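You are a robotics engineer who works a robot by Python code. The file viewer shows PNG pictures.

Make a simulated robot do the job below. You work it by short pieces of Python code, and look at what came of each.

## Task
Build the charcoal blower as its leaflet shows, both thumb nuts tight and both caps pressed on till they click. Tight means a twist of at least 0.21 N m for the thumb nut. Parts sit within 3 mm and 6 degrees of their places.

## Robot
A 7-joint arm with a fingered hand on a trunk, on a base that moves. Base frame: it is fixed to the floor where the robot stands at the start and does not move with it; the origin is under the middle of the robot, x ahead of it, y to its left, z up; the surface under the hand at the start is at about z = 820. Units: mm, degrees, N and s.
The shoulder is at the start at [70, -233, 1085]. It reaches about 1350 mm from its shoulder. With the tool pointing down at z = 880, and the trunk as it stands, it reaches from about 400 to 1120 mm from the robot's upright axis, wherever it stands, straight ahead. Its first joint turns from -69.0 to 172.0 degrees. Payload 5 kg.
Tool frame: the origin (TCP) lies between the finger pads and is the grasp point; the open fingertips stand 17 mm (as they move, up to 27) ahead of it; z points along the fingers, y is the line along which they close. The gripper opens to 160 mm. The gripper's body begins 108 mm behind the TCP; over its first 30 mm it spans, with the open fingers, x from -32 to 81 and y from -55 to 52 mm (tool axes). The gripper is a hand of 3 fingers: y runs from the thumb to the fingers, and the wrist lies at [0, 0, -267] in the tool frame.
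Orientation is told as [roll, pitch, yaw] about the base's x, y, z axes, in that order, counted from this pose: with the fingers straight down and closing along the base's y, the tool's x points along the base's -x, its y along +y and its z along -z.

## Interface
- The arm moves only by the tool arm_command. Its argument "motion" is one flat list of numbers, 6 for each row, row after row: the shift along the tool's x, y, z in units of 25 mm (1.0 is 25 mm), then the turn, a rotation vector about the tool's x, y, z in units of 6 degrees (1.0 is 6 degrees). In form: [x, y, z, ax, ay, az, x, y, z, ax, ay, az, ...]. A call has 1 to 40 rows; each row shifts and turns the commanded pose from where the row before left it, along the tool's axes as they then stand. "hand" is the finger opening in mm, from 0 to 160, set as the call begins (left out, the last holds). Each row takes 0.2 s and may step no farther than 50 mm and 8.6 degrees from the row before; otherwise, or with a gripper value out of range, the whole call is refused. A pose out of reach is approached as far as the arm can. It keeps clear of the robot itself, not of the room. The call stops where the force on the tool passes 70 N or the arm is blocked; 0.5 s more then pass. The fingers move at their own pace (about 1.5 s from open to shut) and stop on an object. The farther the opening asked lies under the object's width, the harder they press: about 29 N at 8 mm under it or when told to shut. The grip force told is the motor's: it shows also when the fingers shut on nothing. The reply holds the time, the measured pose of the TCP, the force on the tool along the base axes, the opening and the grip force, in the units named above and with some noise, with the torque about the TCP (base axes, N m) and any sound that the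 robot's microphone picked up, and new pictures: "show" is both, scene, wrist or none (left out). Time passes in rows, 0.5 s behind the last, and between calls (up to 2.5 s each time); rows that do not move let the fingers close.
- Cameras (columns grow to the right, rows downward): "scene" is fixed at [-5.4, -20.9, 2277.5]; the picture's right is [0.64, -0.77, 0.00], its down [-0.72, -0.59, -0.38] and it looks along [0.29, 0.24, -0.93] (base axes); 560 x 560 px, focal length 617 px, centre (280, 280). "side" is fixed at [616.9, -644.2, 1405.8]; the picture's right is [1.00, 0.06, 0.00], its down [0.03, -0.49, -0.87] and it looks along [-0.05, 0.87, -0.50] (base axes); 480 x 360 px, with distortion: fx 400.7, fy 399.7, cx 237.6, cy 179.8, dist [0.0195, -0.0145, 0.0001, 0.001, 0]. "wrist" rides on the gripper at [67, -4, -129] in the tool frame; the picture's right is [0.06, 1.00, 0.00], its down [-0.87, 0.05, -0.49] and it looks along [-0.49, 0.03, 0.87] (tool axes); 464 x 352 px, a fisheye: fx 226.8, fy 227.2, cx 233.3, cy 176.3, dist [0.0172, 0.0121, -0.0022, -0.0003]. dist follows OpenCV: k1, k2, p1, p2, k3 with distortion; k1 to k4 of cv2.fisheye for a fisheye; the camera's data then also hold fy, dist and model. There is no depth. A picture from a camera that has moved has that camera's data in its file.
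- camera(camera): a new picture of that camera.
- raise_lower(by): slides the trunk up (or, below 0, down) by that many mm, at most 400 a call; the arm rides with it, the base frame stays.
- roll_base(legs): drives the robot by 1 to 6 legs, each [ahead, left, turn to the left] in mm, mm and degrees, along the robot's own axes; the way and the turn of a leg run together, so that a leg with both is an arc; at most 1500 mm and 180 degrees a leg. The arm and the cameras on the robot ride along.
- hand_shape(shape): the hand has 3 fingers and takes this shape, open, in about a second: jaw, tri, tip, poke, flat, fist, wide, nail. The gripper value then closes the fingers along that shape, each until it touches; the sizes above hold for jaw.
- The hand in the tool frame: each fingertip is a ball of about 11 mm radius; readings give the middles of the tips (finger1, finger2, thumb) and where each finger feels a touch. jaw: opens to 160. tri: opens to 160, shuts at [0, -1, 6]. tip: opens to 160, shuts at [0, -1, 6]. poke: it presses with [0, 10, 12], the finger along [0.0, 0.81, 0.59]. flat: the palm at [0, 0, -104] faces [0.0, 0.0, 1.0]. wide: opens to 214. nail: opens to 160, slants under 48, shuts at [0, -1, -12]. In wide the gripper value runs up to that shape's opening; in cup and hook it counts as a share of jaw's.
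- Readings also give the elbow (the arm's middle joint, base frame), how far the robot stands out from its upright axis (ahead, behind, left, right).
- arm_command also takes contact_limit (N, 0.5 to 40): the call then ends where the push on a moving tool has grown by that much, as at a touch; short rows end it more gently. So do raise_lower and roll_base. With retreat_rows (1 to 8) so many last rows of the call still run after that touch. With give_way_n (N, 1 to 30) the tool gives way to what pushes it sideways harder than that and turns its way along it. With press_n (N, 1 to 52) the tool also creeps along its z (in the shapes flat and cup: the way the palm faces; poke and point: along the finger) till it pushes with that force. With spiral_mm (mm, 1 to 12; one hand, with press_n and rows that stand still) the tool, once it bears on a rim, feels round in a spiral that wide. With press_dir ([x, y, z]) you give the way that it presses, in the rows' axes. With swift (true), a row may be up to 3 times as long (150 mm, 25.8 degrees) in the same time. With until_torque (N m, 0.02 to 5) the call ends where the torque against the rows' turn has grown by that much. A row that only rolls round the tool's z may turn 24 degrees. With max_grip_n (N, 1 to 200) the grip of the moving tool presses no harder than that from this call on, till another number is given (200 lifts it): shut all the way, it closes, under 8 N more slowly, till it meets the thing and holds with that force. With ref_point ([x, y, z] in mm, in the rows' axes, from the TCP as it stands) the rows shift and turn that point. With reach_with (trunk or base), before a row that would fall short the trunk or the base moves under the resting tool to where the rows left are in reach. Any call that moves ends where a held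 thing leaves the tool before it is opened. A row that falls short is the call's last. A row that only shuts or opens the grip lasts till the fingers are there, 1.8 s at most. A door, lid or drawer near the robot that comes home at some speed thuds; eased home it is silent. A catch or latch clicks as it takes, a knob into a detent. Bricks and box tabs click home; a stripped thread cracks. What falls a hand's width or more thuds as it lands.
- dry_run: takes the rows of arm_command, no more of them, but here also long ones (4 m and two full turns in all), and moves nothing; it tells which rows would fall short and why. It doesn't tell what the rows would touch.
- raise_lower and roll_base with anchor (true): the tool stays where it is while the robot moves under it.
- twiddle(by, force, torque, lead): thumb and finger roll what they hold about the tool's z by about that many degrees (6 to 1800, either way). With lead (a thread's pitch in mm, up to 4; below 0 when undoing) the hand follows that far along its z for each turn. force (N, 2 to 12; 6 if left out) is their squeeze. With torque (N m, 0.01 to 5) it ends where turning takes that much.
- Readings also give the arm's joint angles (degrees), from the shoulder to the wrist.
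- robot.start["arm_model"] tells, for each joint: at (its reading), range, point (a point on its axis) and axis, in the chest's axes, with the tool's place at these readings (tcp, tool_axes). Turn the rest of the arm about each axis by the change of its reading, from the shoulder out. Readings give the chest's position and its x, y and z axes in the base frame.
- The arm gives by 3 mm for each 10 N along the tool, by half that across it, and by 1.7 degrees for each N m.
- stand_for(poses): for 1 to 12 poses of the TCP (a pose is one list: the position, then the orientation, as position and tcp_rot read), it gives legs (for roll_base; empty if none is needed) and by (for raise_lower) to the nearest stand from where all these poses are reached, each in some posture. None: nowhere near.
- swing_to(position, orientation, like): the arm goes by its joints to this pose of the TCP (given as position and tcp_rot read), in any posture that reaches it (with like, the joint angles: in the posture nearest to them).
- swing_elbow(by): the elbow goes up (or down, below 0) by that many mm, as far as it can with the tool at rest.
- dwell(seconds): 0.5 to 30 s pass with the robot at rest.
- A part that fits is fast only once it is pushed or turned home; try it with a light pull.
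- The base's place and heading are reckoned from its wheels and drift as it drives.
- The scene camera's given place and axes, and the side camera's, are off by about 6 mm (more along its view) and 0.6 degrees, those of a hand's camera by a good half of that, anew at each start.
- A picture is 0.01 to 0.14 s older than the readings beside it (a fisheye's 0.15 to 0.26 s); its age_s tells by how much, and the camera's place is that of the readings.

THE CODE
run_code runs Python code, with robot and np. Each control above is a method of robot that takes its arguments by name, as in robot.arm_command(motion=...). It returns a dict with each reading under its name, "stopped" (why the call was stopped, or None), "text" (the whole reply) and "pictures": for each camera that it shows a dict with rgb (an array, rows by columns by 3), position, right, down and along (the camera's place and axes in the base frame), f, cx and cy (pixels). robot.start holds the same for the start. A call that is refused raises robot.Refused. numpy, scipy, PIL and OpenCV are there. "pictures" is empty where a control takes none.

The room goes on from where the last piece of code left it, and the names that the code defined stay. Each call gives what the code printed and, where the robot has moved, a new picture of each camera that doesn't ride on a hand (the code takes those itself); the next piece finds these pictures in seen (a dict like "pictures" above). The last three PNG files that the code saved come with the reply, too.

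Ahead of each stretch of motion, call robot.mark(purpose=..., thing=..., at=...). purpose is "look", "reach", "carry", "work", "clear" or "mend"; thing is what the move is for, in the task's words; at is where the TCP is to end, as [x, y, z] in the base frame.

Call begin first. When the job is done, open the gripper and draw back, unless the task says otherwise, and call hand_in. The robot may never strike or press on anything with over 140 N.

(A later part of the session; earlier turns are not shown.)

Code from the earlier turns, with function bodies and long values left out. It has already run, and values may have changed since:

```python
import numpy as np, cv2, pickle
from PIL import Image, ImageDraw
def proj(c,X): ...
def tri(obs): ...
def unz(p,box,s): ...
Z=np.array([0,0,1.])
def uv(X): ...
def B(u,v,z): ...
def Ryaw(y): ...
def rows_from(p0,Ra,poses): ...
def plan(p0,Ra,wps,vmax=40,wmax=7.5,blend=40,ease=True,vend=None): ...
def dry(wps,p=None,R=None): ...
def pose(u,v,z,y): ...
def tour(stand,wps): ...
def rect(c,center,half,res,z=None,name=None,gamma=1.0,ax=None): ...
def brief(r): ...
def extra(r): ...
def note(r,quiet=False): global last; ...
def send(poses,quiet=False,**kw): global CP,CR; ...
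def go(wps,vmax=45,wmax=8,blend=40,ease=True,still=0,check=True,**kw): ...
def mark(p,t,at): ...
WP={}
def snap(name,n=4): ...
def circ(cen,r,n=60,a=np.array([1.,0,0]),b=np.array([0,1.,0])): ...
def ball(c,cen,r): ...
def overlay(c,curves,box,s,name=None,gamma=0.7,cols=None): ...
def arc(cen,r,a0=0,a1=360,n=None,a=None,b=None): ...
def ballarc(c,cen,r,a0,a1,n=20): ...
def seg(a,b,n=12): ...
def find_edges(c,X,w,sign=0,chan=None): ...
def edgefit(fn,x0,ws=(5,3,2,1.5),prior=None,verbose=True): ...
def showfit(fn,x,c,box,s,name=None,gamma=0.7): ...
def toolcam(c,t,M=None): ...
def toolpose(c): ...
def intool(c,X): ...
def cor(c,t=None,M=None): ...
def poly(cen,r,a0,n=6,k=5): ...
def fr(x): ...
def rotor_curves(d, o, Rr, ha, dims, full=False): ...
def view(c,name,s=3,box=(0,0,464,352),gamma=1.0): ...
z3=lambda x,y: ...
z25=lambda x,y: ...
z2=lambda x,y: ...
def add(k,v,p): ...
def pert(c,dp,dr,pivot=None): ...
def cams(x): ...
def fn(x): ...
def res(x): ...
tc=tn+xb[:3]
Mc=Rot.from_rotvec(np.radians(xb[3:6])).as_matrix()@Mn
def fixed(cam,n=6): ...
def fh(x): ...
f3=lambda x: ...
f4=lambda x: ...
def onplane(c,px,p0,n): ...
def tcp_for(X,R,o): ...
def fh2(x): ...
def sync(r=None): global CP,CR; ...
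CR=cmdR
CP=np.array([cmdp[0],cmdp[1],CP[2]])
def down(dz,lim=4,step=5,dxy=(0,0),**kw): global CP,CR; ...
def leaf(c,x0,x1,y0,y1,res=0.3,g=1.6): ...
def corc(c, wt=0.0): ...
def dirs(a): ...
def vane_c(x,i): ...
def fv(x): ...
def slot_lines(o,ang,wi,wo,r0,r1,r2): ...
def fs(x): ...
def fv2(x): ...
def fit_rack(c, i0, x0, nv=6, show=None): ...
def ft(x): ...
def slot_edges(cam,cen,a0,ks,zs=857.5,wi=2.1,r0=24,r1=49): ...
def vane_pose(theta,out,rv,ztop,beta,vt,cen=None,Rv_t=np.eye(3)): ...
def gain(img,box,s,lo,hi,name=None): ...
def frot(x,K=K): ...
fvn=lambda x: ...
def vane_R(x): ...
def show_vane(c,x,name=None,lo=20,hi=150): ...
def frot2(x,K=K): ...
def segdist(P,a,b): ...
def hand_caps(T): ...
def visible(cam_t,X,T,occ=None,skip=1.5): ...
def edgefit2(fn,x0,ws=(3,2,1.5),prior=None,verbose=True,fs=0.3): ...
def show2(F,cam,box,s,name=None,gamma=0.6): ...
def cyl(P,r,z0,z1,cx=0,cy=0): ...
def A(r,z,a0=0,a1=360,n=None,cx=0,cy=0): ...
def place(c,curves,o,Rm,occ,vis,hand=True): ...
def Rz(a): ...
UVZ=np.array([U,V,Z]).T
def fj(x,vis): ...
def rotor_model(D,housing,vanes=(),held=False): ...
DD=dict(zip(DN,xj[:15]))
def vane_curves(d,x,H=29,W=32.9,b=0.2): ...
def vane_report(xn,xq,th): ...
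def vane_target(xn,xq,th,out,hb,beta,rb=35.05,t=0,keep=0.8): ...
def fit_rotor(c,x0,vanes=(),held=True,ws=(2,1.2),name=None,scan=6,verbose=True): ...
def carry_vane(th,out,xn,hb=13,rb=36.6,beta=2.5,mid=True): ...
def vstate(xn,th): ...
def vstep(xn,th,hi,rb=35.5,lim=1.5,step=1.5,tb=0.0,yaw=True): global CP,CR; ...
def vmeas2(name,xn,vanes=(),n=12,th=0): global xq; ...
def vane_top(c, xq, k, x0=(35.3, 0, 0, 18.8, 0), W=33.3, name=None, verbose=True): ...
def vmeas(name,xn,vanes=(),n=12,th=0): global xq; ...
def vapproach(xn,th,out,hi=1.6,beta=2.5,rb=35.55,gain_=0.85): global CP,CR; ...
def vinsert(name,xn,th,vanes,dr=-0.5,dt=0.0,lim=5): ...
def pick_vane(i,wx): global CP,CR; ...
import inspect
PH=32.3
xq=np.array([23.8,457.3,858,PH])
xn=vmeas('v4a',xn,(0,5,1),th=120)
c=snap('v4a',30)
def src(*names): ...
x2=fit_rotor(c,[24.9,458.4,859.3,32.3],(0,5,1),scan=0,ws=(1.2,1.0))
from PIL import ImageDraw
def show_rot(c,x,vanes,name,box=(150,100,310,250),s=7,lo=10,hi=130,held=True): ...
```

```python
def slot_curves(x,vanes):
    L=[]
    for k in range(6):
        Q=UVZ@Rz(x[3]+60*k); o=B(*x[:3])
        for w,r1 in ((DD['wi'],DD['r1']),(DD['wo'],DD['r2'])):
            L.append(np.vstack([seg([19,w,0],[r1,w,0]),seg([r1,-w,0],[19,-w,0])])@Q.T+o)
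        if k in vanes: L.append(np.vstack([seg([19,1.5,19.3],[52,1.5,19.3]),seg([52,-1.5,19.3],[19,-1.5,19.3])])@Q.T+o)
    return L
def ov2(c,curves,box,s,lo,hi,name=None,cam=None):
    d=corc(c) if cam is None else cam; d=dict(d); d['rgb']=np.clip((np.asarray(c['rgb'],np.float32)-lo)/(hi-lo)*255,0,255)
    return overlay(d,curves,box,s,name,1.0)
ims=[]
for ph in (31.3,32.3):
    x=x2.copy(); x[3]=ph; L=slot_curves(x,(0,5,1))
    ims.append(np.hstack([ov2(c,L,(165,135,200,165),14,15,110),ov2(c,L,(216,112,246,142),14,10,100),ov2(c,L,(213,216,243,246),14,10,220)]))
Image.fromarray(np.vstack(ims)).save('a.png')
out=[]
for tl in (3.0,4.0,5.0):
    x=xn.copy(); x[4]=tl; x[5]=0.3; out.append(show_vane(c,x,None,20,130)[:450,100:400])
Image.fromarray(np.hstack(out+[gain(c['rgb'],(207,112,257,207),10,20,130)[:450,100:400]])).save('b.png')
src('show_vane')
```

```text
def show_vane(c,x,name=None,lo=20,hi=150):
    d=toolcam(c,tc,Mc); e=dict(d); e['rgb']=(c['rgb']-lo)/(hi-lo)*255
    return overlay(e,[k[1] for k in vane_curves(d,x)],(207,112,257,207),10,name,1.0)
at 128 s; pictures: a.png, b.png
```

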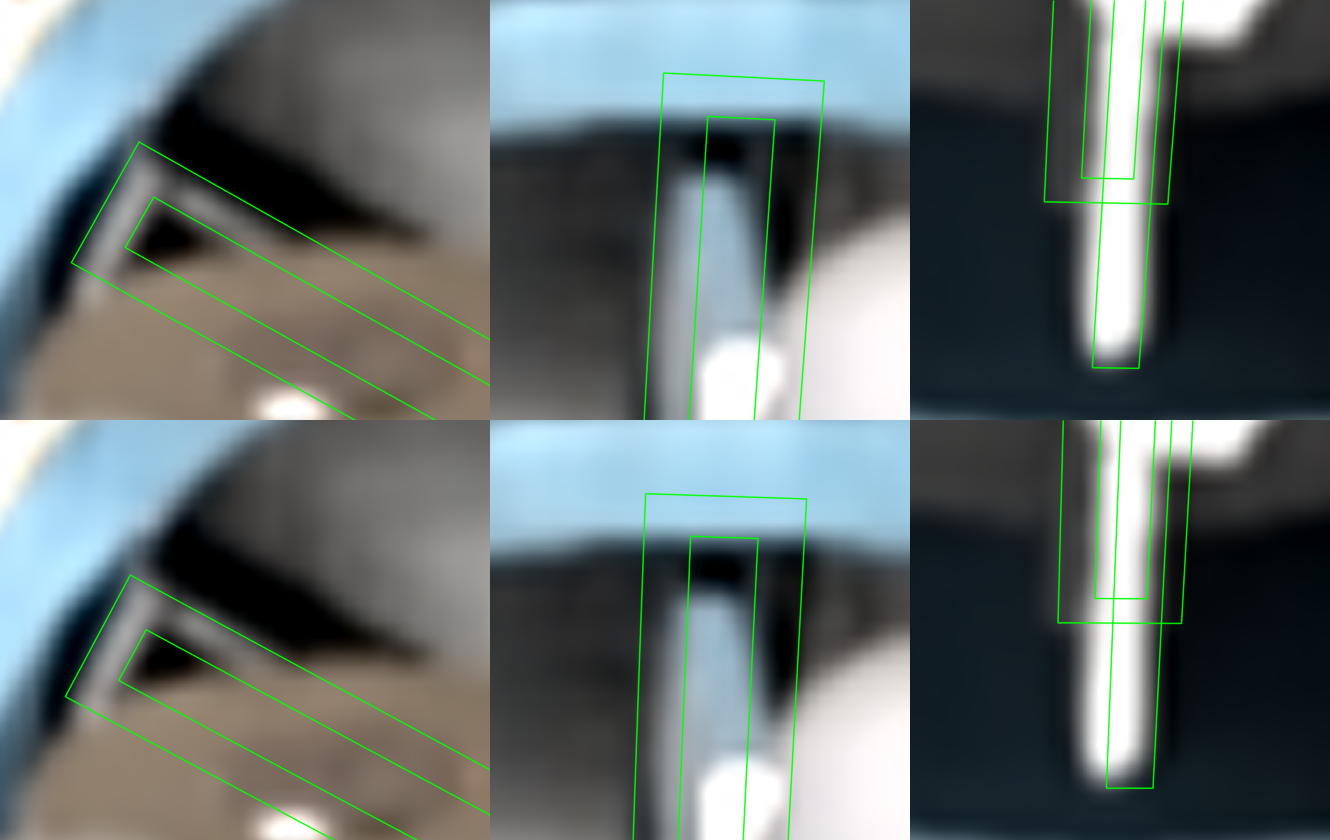

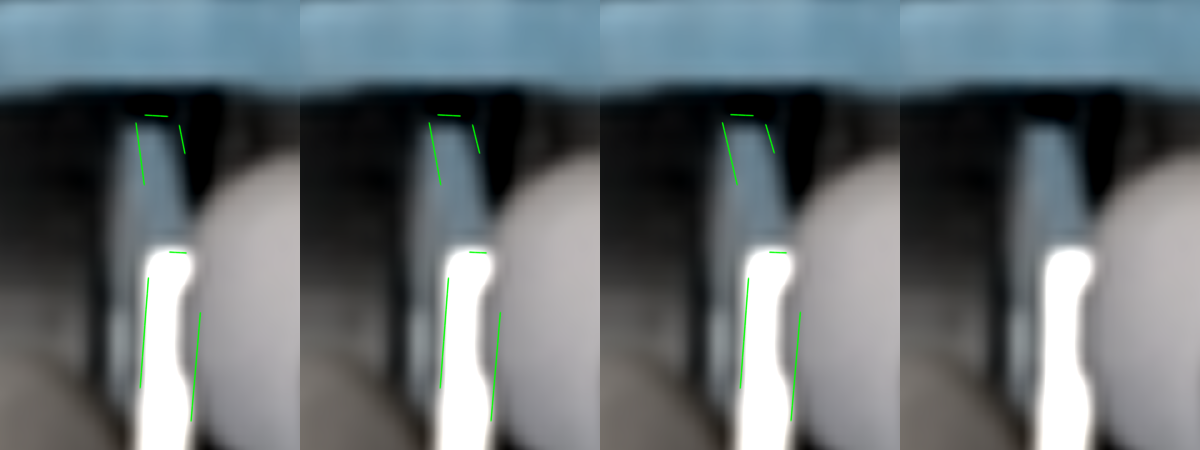

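```python
xn=np.array([3.1,1.56,3.4,0.7,4.6,-0.5]); xq=np.array([24.95,458.42,859.24,32.1]); vane_report(xn,xq,xq[3]+120)
r=vapproach(xn,120,True,beta=1.2,rb=35.6)
def vmeas3(name,xn,vanes,th,n=24,ph=None,lo=10,hi=100):
    global xq
    c=snap(name,n); x0=xq.copy()
    def f(x,vis):
        cv,occ=rotor_model(DD,True,vanes,True); return place(c,cv,B(*x[:3]),UVZ@Rz(x[3]),occ,vis)
    x=edgefit2(f,x0,ws=(3,),prior=[3,3,2,0.1],verbose=False)
    xq=edgefit2(f,x,ws=(1.5,1.0),prior=[3,3,2,0.5])
    vshow(c,xn,vanes,th,lo,hi)
    return c
def vshow(c,xn,vanes,th,lo=10,hi=100):
    L=slot_curves(xq,vanes)
    a=ov2(c,L,(160,105,305,255),7,10,140,'a.png')
    d=corc(c); Lv=[CP+k[1]@CR.T for k in vane_curves(d,xn)]
    box=(212,112,252,172)
    Image.fromarray(np.hstack([ov2(c,[l for l in L],box,12,lo,hi),ov2(c,Lv,box,12,lo,hi),gain(c['rgb'],box,12,lo,hi)])).save('b.png')
    vane_report(xn,xq,xq[3]+th)
c=vmeas3('v4b',xn,(0,5,1),120)
```

```text
top+x r=52.54 t=0.76 h=41.4; top-x r=19.65 t=1.52 h=41.0; bot+x r=52.94 t=1.70 h=11.9; bot-x r=20.05 t=2.46 h=11.5;
 f1 R=48.5 h=38.9; nail1 R=55.4 h=27.5; f2 R=19.2 h=38.3; nail2 R=12.0 h=26.5;
t=129.4 uv=[ -5.46 470.07 893.7 ] rot=[3.8, 1.7, -78.0] F=[0.7, 0.7, 0.9] T=[-0.02, 0.0, -0.01] w=0.0 g=8.2 stop=None
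   tips [[14.9, 9.6, 5.2], [-15.1, 9.9, 6.9], [-0.6, -11.4, 4.5]] J [106.1, 34.5, -128.1, 132.4, -59.6, -12.8, -158.1] ['mean force: [0.42, 0.71, 0.0]', 'touch: [[15.3, 1.4, 6.6], [-15.5, 2.3, 6.5], [0.0, -1.0, 6.1]]', "joints allow a turn about the tool's z of: [330.0, -10.0]"]
   meas-cmd [-1.6  -1.82 -0.17] [ 0.04 -0.09 -0.23]
fit [ 25.8  459.11 858.65  31.93] sd [0.06 0.06 0.09 0.15] n 166 med|r| 0.12
 top+x r=51.85 t=1.00 h=32.4; top-x r=18.96 t=0.90 h=31.7; bot+x r=52.47 t=1.48 h=2.9; bot-x r=19.58 t=1.37 h=2.2;
 f1 R=48.0 h=30.0; nail1 R=55.0 h=18.5; f2 R=19.0 h=29.1; nail2 R=12.0 h=17.2;
at 129 s; pictures: scene, side, a.png, b.png
```

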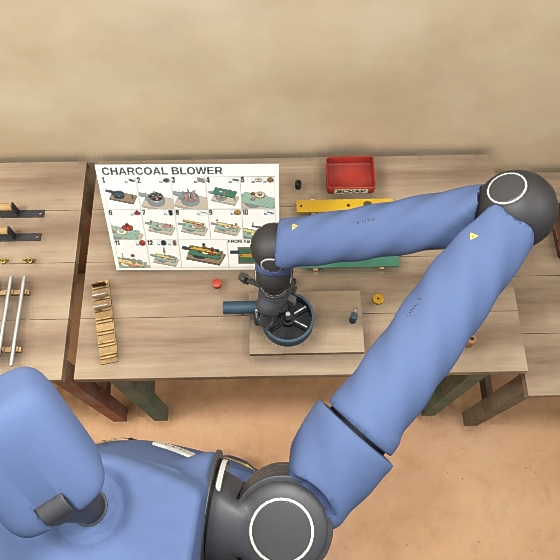

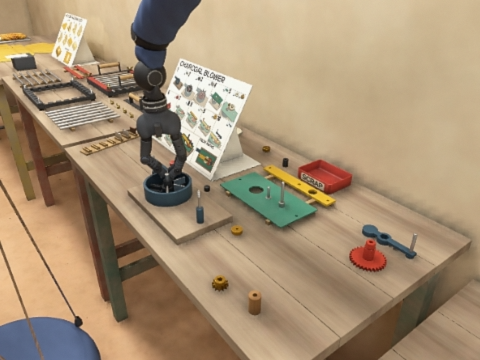

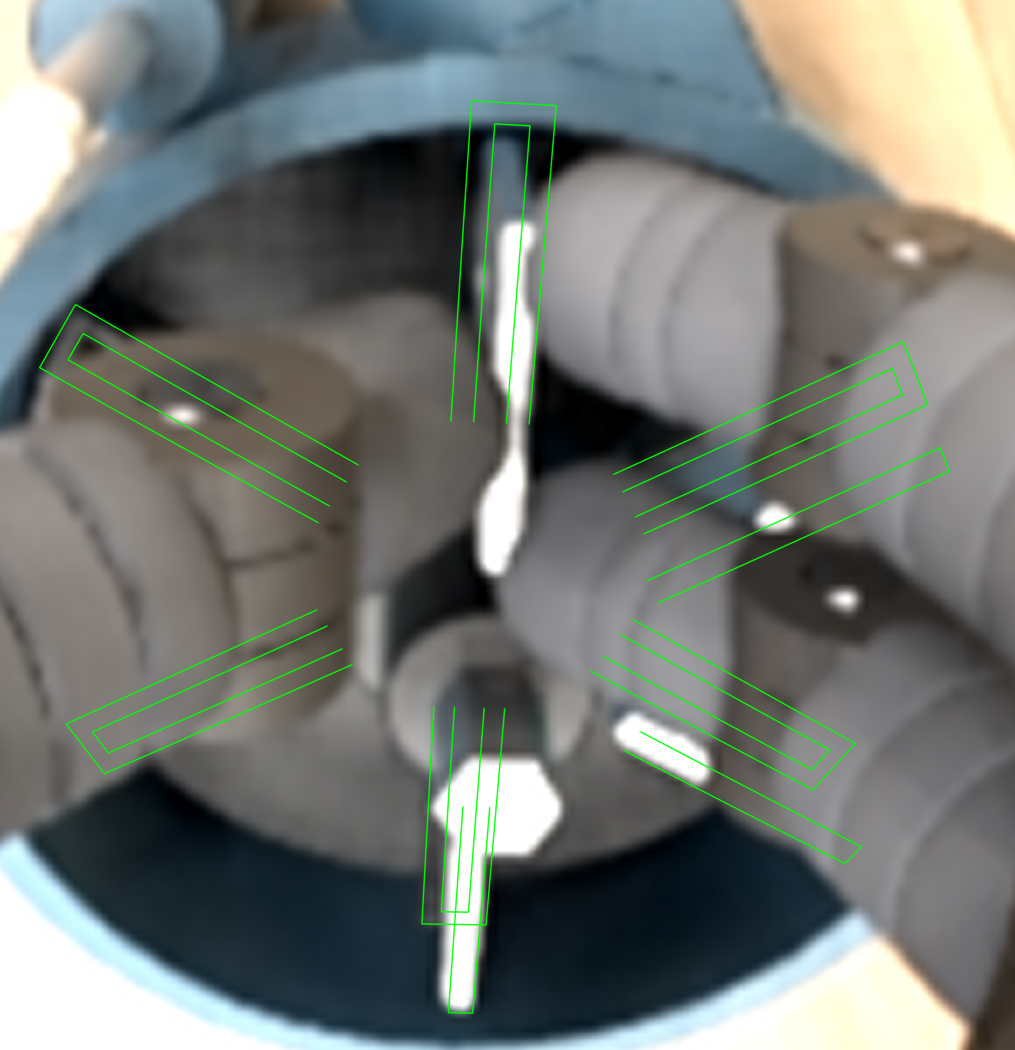

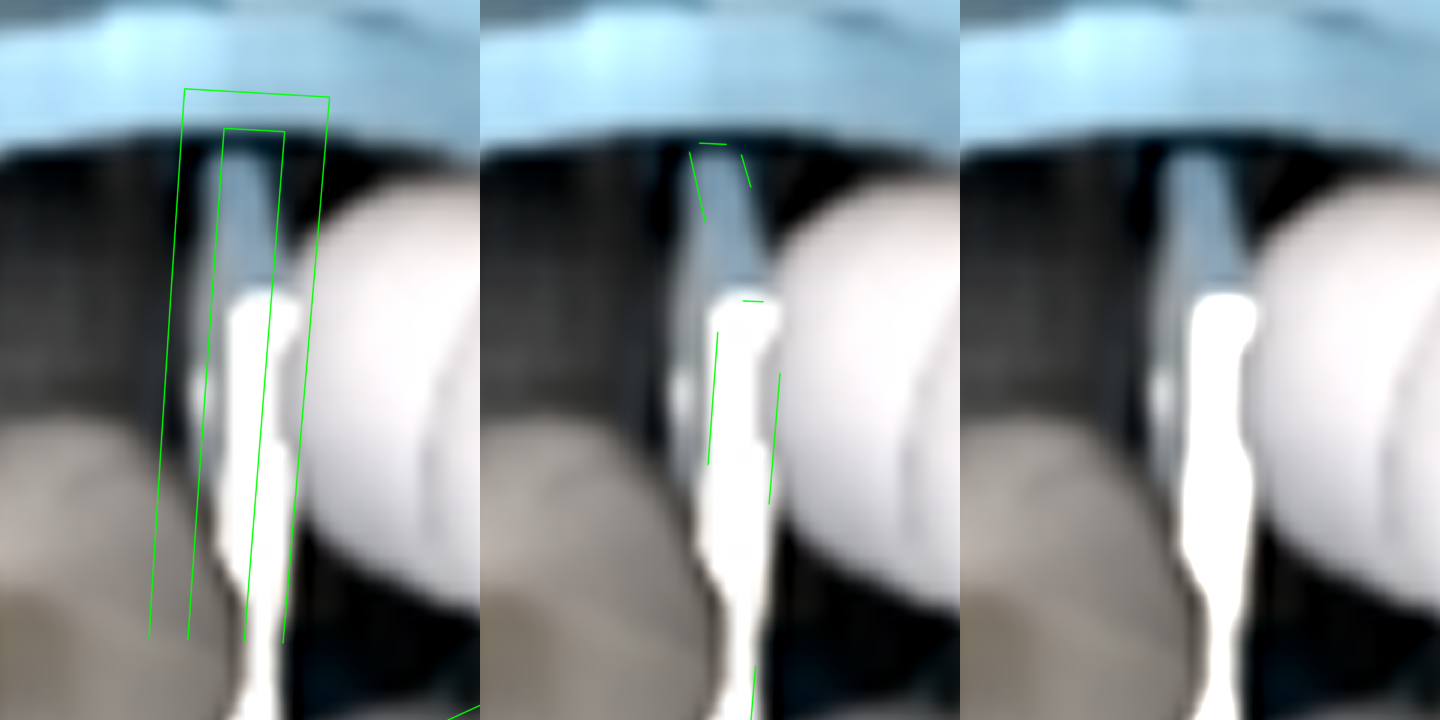

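```python
r=vstep(xn,120,0.5,rb=35.7,tb=0.15,yaw=False)
c=vmeas3('v4c',xn,(0,5,1),120)
```

```text
step dr -0.32 dt -1.27 dyaw 0.00 dz 1.7
t=130.3 uv=[ -3.62 471.53 891.9 ] rot=[3.8, 1.7, -78.0] F=[-0.8, 0.5, 0.3] T=[-0.03, -0.03, 0.01] w=0.0 g=7.8 stop=None
   tips [[14.9, 9.6, 5.2], [-14.4, 11.6, 6.6], [-0.6, -11.4, 4.5]] J [105.9, 34.6, -128.2, 132.2, -59.5, -12.9, -158.3] ['touch: [[14.9, 2.1, 4.9], [-15.5, 3.0, 6.2], [-0.2, -0.4, 6.3]]', "joints allow a turn about the tool's z of: [330.0, -10.0]"]
   meas-cmd [-0.64 -1.33 -0.28] [ 0.04 -0.09 -0.23]
fit [ 25.62 458.9  858.61  31.91] sd [0.05 0.05 0.08 0.16] n 173 med|r| 0.10
 top+x r=51.47 t=-0.53 h=30.7; top-x r=18.58 t=-0.64 h=30.0; bot+x r=52.08 t=-0.05 h=1.2; bot-x r=19.19 t=-0.16 h=0.5;
 f1 R=47.9 h=28.3; nail1 R=54.8 h=16.9; f2 R=19.3 h=27.5; nail2 R=12.5 h=15.6;
at 130 s; pictures: scene, side, a.png, b.png
```

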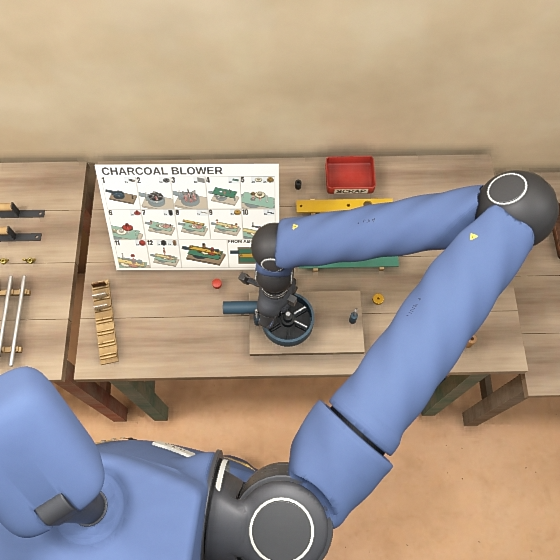

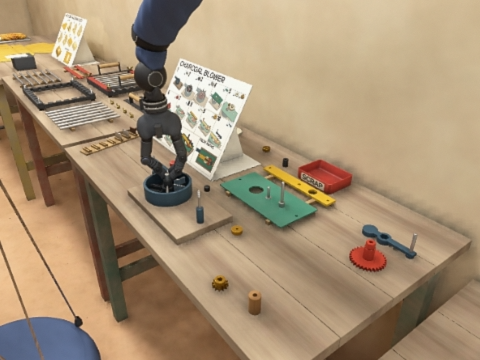

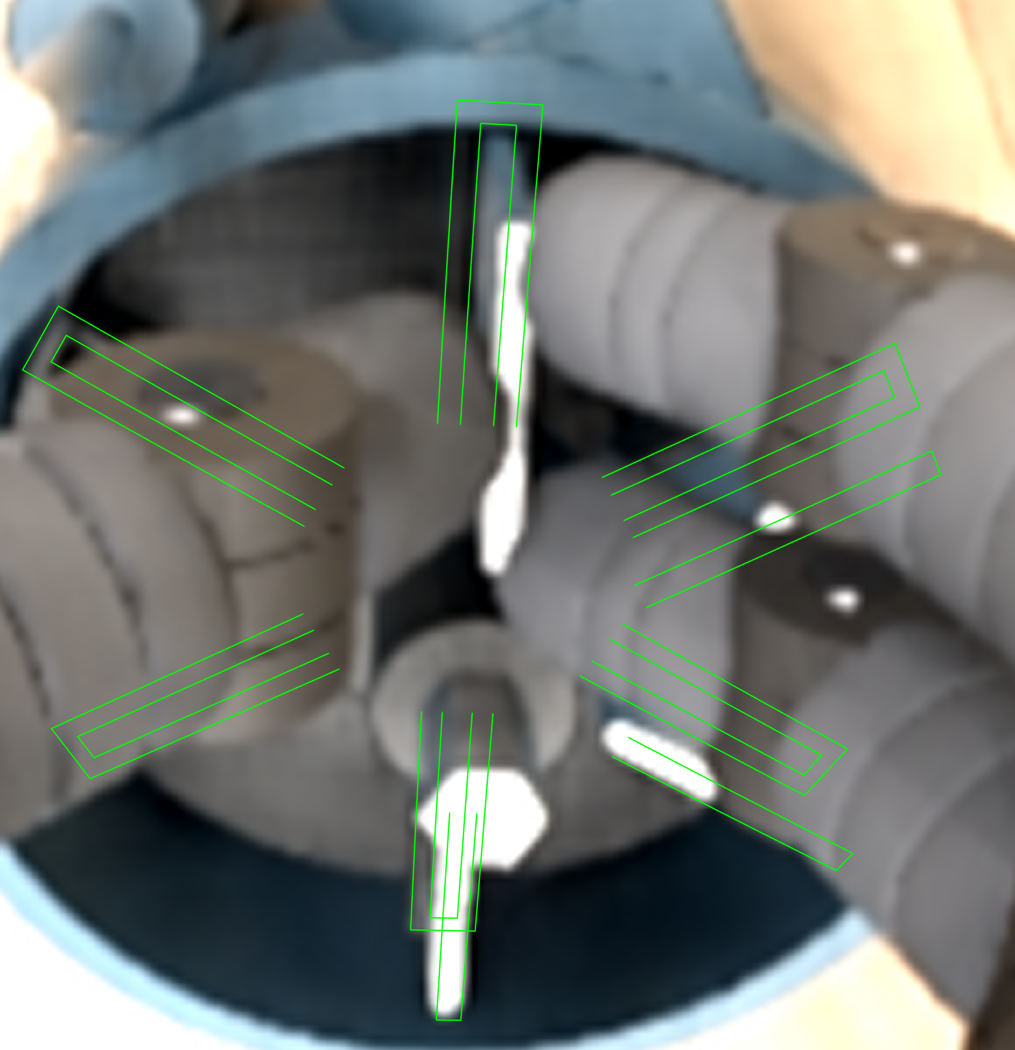

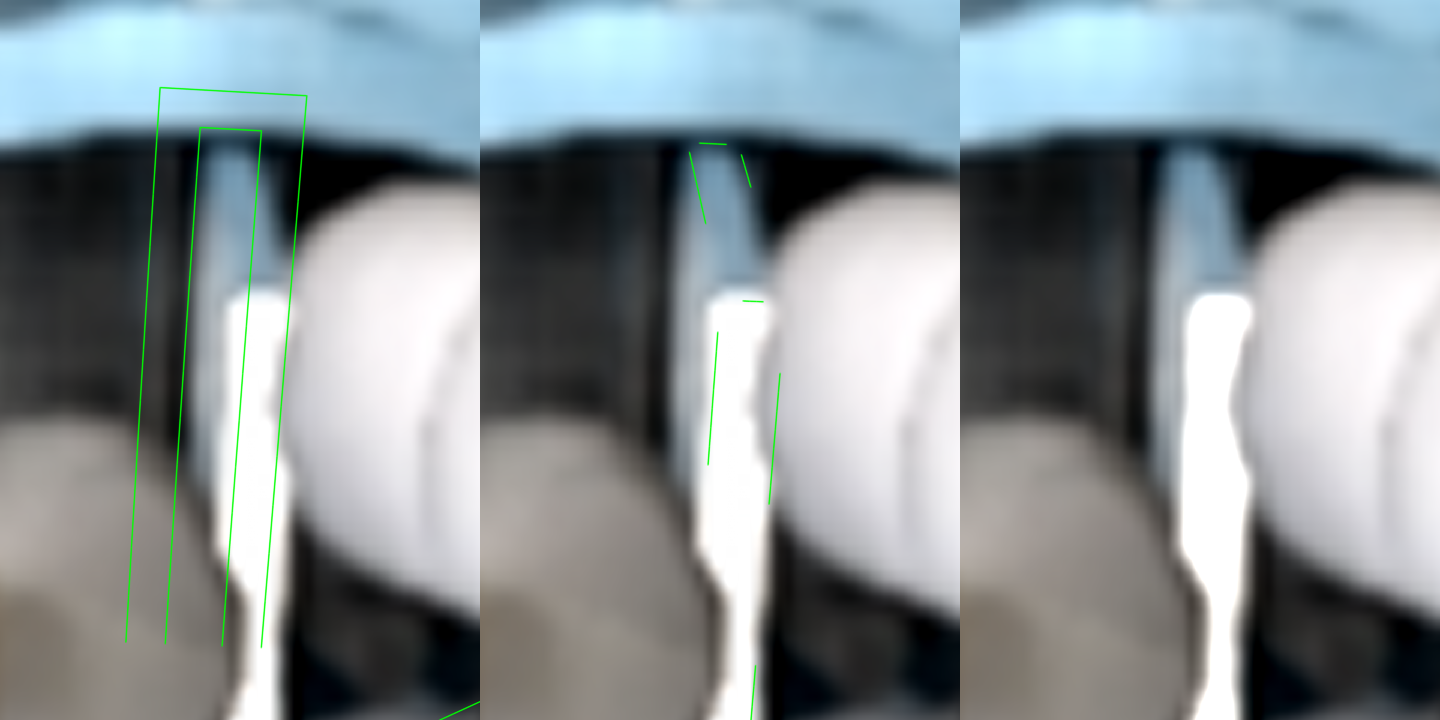

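```python
d=toolcam(c,tc,Mc)
def vane_curves2(d,x,H=29.3,W=32.9):
    e,n,dn=vane_R(x).T; o=np.array(x[:3]); w,t=W/2,1.5
    return vane_curves(d,x)+[(d,seg(o+e*13+dn*H-n*t,o-e*8+dn*H-n*t,12))]
x=edgefit(lambda x:vane_curves2(d,x),xn,ws=(2,1.5,1),prior=[1,1,0.5,3,3,1])
box=(212,112,252,202)
dd=corc(c); L=slot_curves(xq,(0,5,1))
Image.fromarray(np.hstack([ov2(c,[CP+k[1]@CR.T for k in vane_curves2(dd,x)],box,10,10,130),ov2(c,[CP+k[1]@CR.T for k in vane_curves2(dd,x)],box,10,10,255),gain(c['rgb'],box,10,10,255),gain(WP['v4b']['rgb'],box,10,10,255)])).save('b.png')
vane_report(x,xq,xq[3]+120)
```

```text
fit [ 3.83  1.6   1.82 -0.42  4.98  0.6 ] sd [0.22 0.05 0.53 0.26 0.19 0.31] n 68 med|r| 0.18
 top+x r=52.14 t=-0.14 h=32.6; top-x r=19.27 t=-0.88 h=31.3; bot+x r=53.29 t=0.54 h=3.2; bot-x r=20.43 t=-0.20 h=1.9;
 f1 R=47.9 h=28.3; nail1 R=54.8 h=16.9; f2 R=19.3 h=27.5; nail2 R=12.5 h=15.6;
at 130 s; pictures: b.png
```

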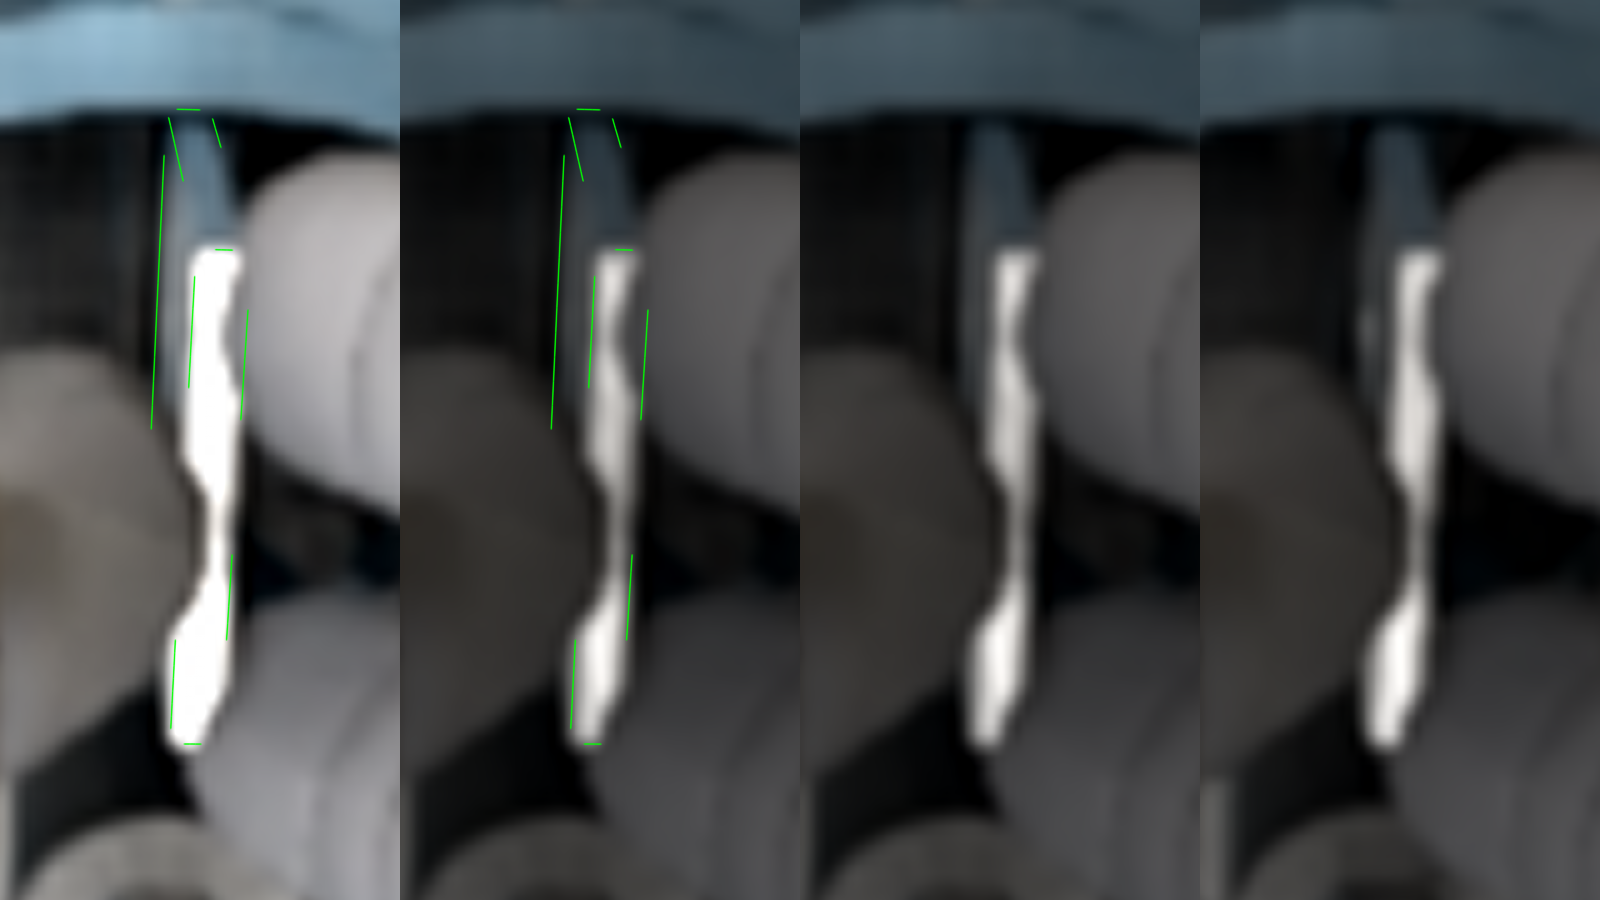

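```python
xn[3]=0.0
e,n=dirs(xq[3]+120)
r=down(5.3,lim=5,step=1.5,dxy=tuple(uv(0.0*n+0.0*e)[:2]))
c=vmeas3('v4d',xn,(0,5,1),120,n=12)
```

```text
t=131.5 uv=[ -4.54 472.3  886.3 ] rot=[3.8, 1.7, -78.1] F=[0.5, 0.0, 1.2] T=[-0.04, -0.02, 0.0] w=0.0 g=8.3 stop=None
   tips [[14.9, 9.6, 5.2], [-14.4, 11.6, 6.6], [-0.6, -11.4, 4.5]] J [105.4, 34.5, -128.3, 132.0, -59.4, -13.3, -158.4] ['touch: [[17.0, 4.1, 6.1], [-15.7, 3.0, 6.0], [-0.1, -1.6, 5.7]]', "joints allow a turn about the tool's z of: [330.0, -10.0]"]
   meas-cmd [-1.56 -0.57 -0.58] [ 0.04 -0.09 -0.33]
fit [ 25.47 458.83 857.2   32.09] sd [0.06 0.06 0.09 0.12] n 181 med|r| 0.11
 top+x r=51.37 t=-0.61 h=26.8; top-x r=18.48 t=-1.02 h=26.1; bot+x r=51.97 t=-0.14 h=-2.7; bot-x r=19.08 t=-0.55 h=-3.3;
 f1 R=47.8 h=24.5; nail1 R=54.7 h=13.0; f2 R=19.3 h=23.6; nail2 R=12.5 h=11.7;
at 131 s; pictures: scene, side, a.png, b.png
```

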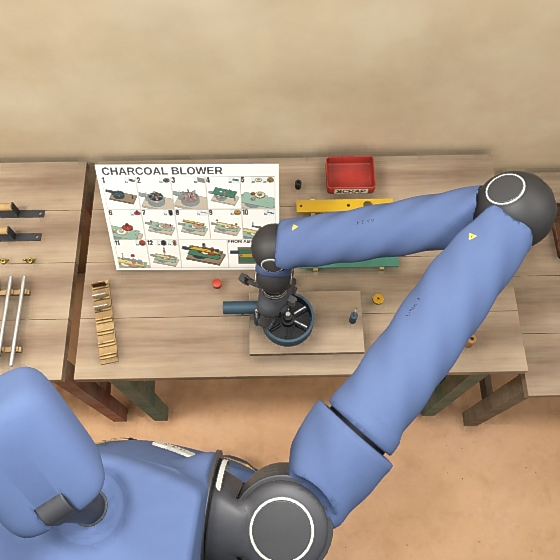

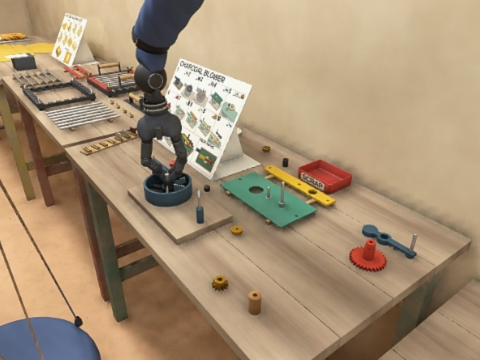

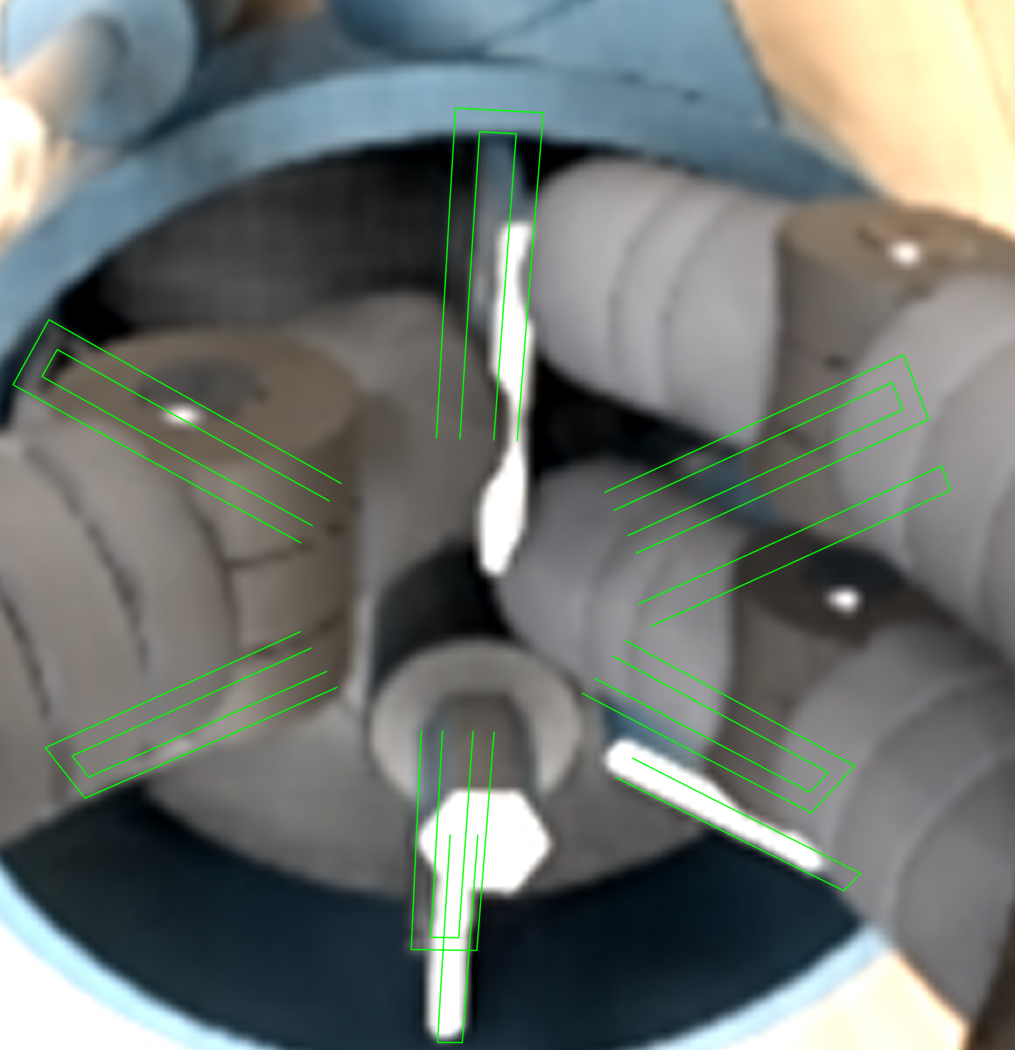

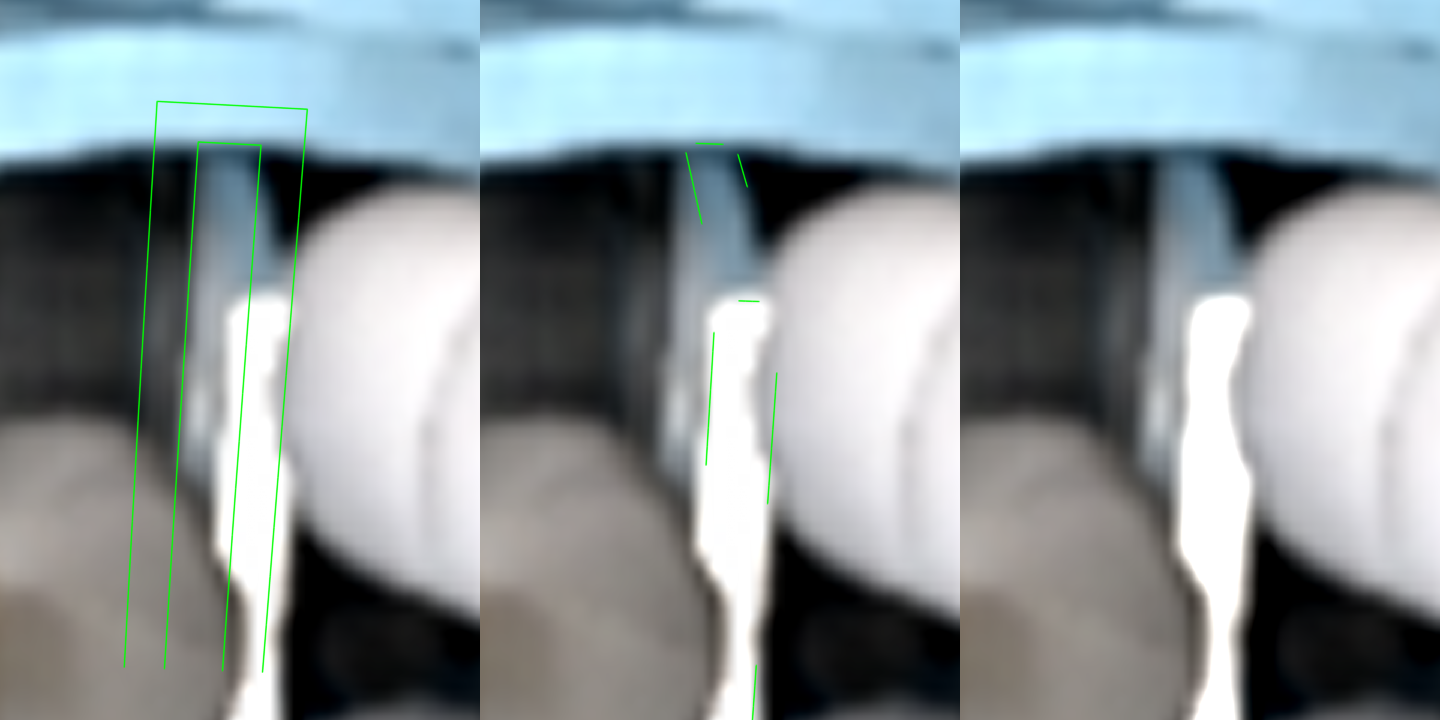

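```python
mark('clear','vane',CP+Z*80)
r=send([(CP,CR)],hand=6)
c=snap('v4r',12); gain(c['rgb'],(167,102,297,247),7,10,160,'c.png')
xq=fit_rotor(c,xq,(0,5,1,2),held=False,name=None,scan=0)
print(vane_top(c,xq,2)); ov2(c,slot_curves(xq,(0,5,1,2)),(160,105,305,255),7,10,140,'a.png');
```

```text
t=132.5 uv=[ -4.34 472.39 886.1 ] rot=[3.8, 1.7, -78.0] F=[-1.5, -1.8, -0.2] T=[-0.01, 0.0, 0.01] w=5.6 g=0.1 stop=None
   tips [[14.6, 12.5, 5.4], [-15.5, 14.9, 6.1], [-0.2, -13.7, 5.2]] J [105.4, 34.5, -128.3, 131.9, -59.4, -13.3, -158.5] ['mean force: [-0.72, -0.9, 1.05]', 'touch: [[24.4, 13.5, 8.2], [-24.3, 17.8, 9.7], -]', "joints allow a turn about the tool's z of: [330.0, -10.0]"]
   meas-cmd [-1.36 -0.48 -0.78] [ 0.04 -0.09 -0.23]
fit [ 25.98 459.42 858.32  30.42] sd [0.06 0.05 0.08 0.17] n 185 med|r| 0.10
fit [36.96  0.23 -1.24 21.86  0.01] sd [0.25 0.08 0.32 0.6  0.3 ] n 36 med|r| 0.05
[36.96  0.23 -1.24 21.86  0.01]
at 133 s; pictures: scene, side, c.png, a.png
```

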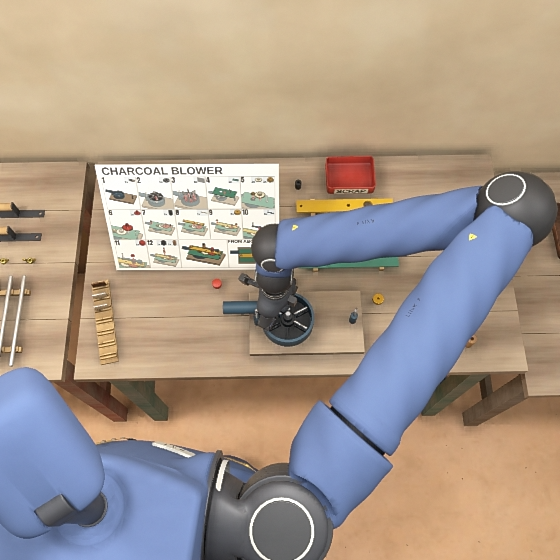

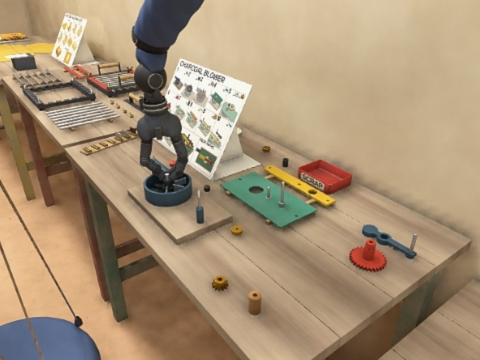

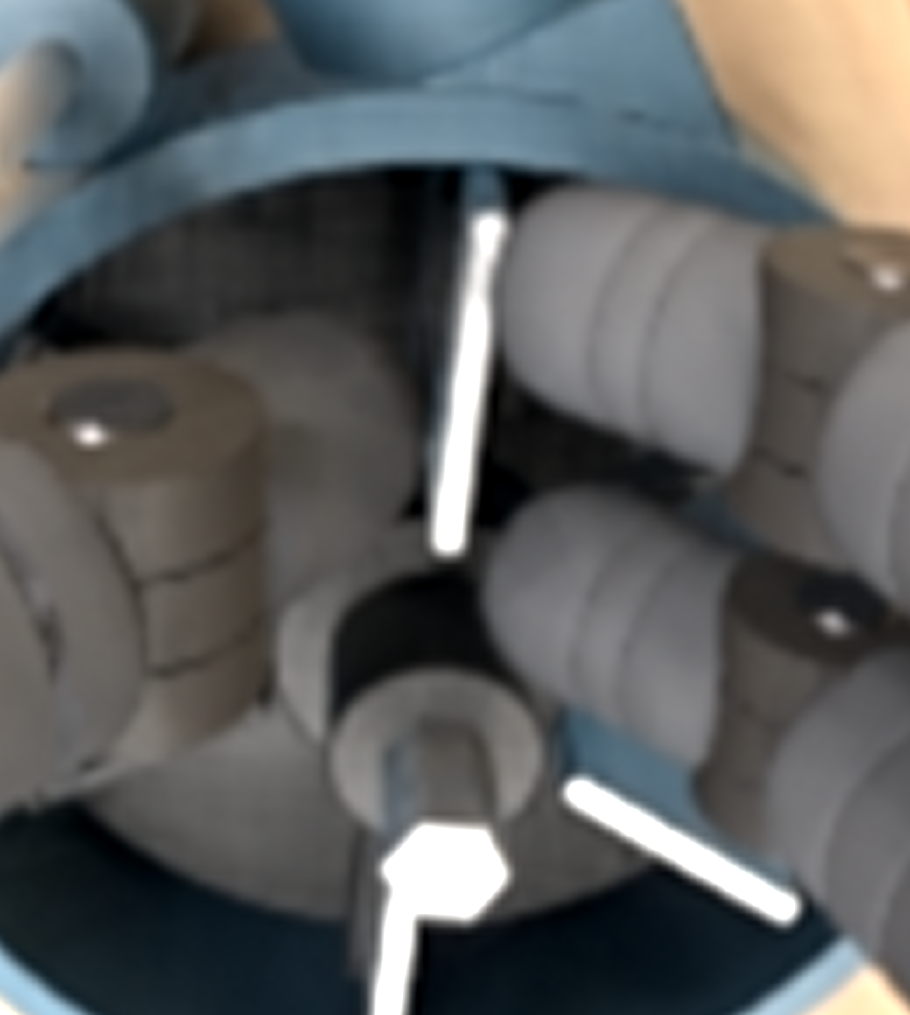

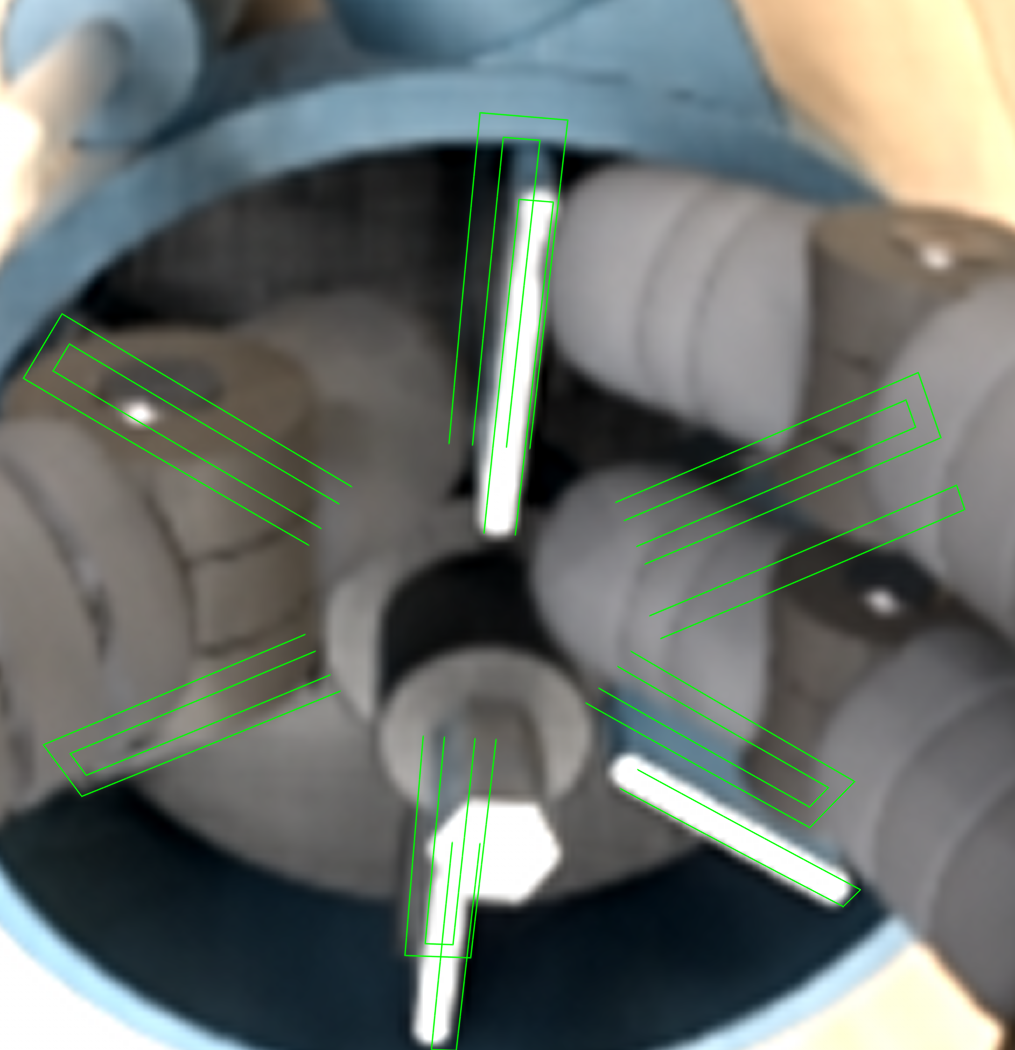

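```python
PH=30.3
def fit_rack(c,i0,x0,nv=6,show=None):
    d=toolcam(c,tc,Mc)
    def f(x):
        a=np.radians(x[3]); e=np.array([np.cos(a),np.sin(a),0]); n=np.array([np.sin(a),-np.cos(a),0]); out=[]
        for i in range(i0,nv):
            k=i-i0; o=x[:3]+n*30*k+(n*x[5] if k==0 else 0); w,t=x[4]/2,1.6
            lo=-0.8 if k==0 else (0.3 if k==1 else -0.2); hi=0.8 if k!=1 else 0.8
            out+=[(d,seg(o+e*w*lo+n*t,o+e*w*hi+n*t)),(d,seg(o+e*w*lo-n*t,o+e*w*hi-n*t))]
            if k==0: out+=[(d,seg(o-e*w-n*t*.4,o-e*w+n*t*.4,4))]
            if k!=1: out+=[(d,seg(o+e*w-n*t*.4,o+e*w+n*t*.4,4))]
        return out
    x0=np.array(x0,float); x0[2]+=0.6; x0[4]=33.8
    x=edgefit(f,x0,ws=(4,3,2,1.5),prior=[5,5,0.5,3,0.1,0.5])
    if show: showfit(f,x,d,(20,95,290,200),5,show,1.0)
    return x
xn=pick_vane(4,-1.5); print(xn)
```

```text
fit [-3.25 -2.42 23.13  0.2  33.79 -0.47] sd [0.37 0.22 0.82 0.42 0.1  0.22] n 62 med|r| 0.22
offset [-1.75 -1.65 19.63]
t=141.9 uv=[-437.54  492.4   856.3 ] rot=[0.0, -0.2, 141.7] F=[-0.3, -0.5, 0.2] T=[0.04, 0.01, 0.0] w=0.0 g=8.3 stop=None
   tips [[15.4, 11.1, 5.9], [-15.2, 10.6, 7.0], [-0.5, -10.7, 4.9]] J [94.5, -9.3, -112.7, 102.8, -66.1, -1.0, 2.1] ['mean force: [0.0, 0.07, 0.43]', 'touch: [[14.9, 1.9, 4.8], [-15.1, 2.0, 6.1], [-0.6, -0.7, 6.9]]', "joints allow a turn about the tool's z of: [170.0, -180.0]"]
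   meas-cmd [-0.86  0.45 -0.27] [ 0.12  0.16 -0.13]
fit [-1.89  1.89  0.96  0.49  3.5  -0.01] sd [0.31 0.04 0.61 0.21 0.1  0.1 ] n 44 med|r| 0.09
[-1.89  1.89  0.96  0.49  3.5  -0.01]
at 142 s; pictures: scene, side, c.png, b.png
```

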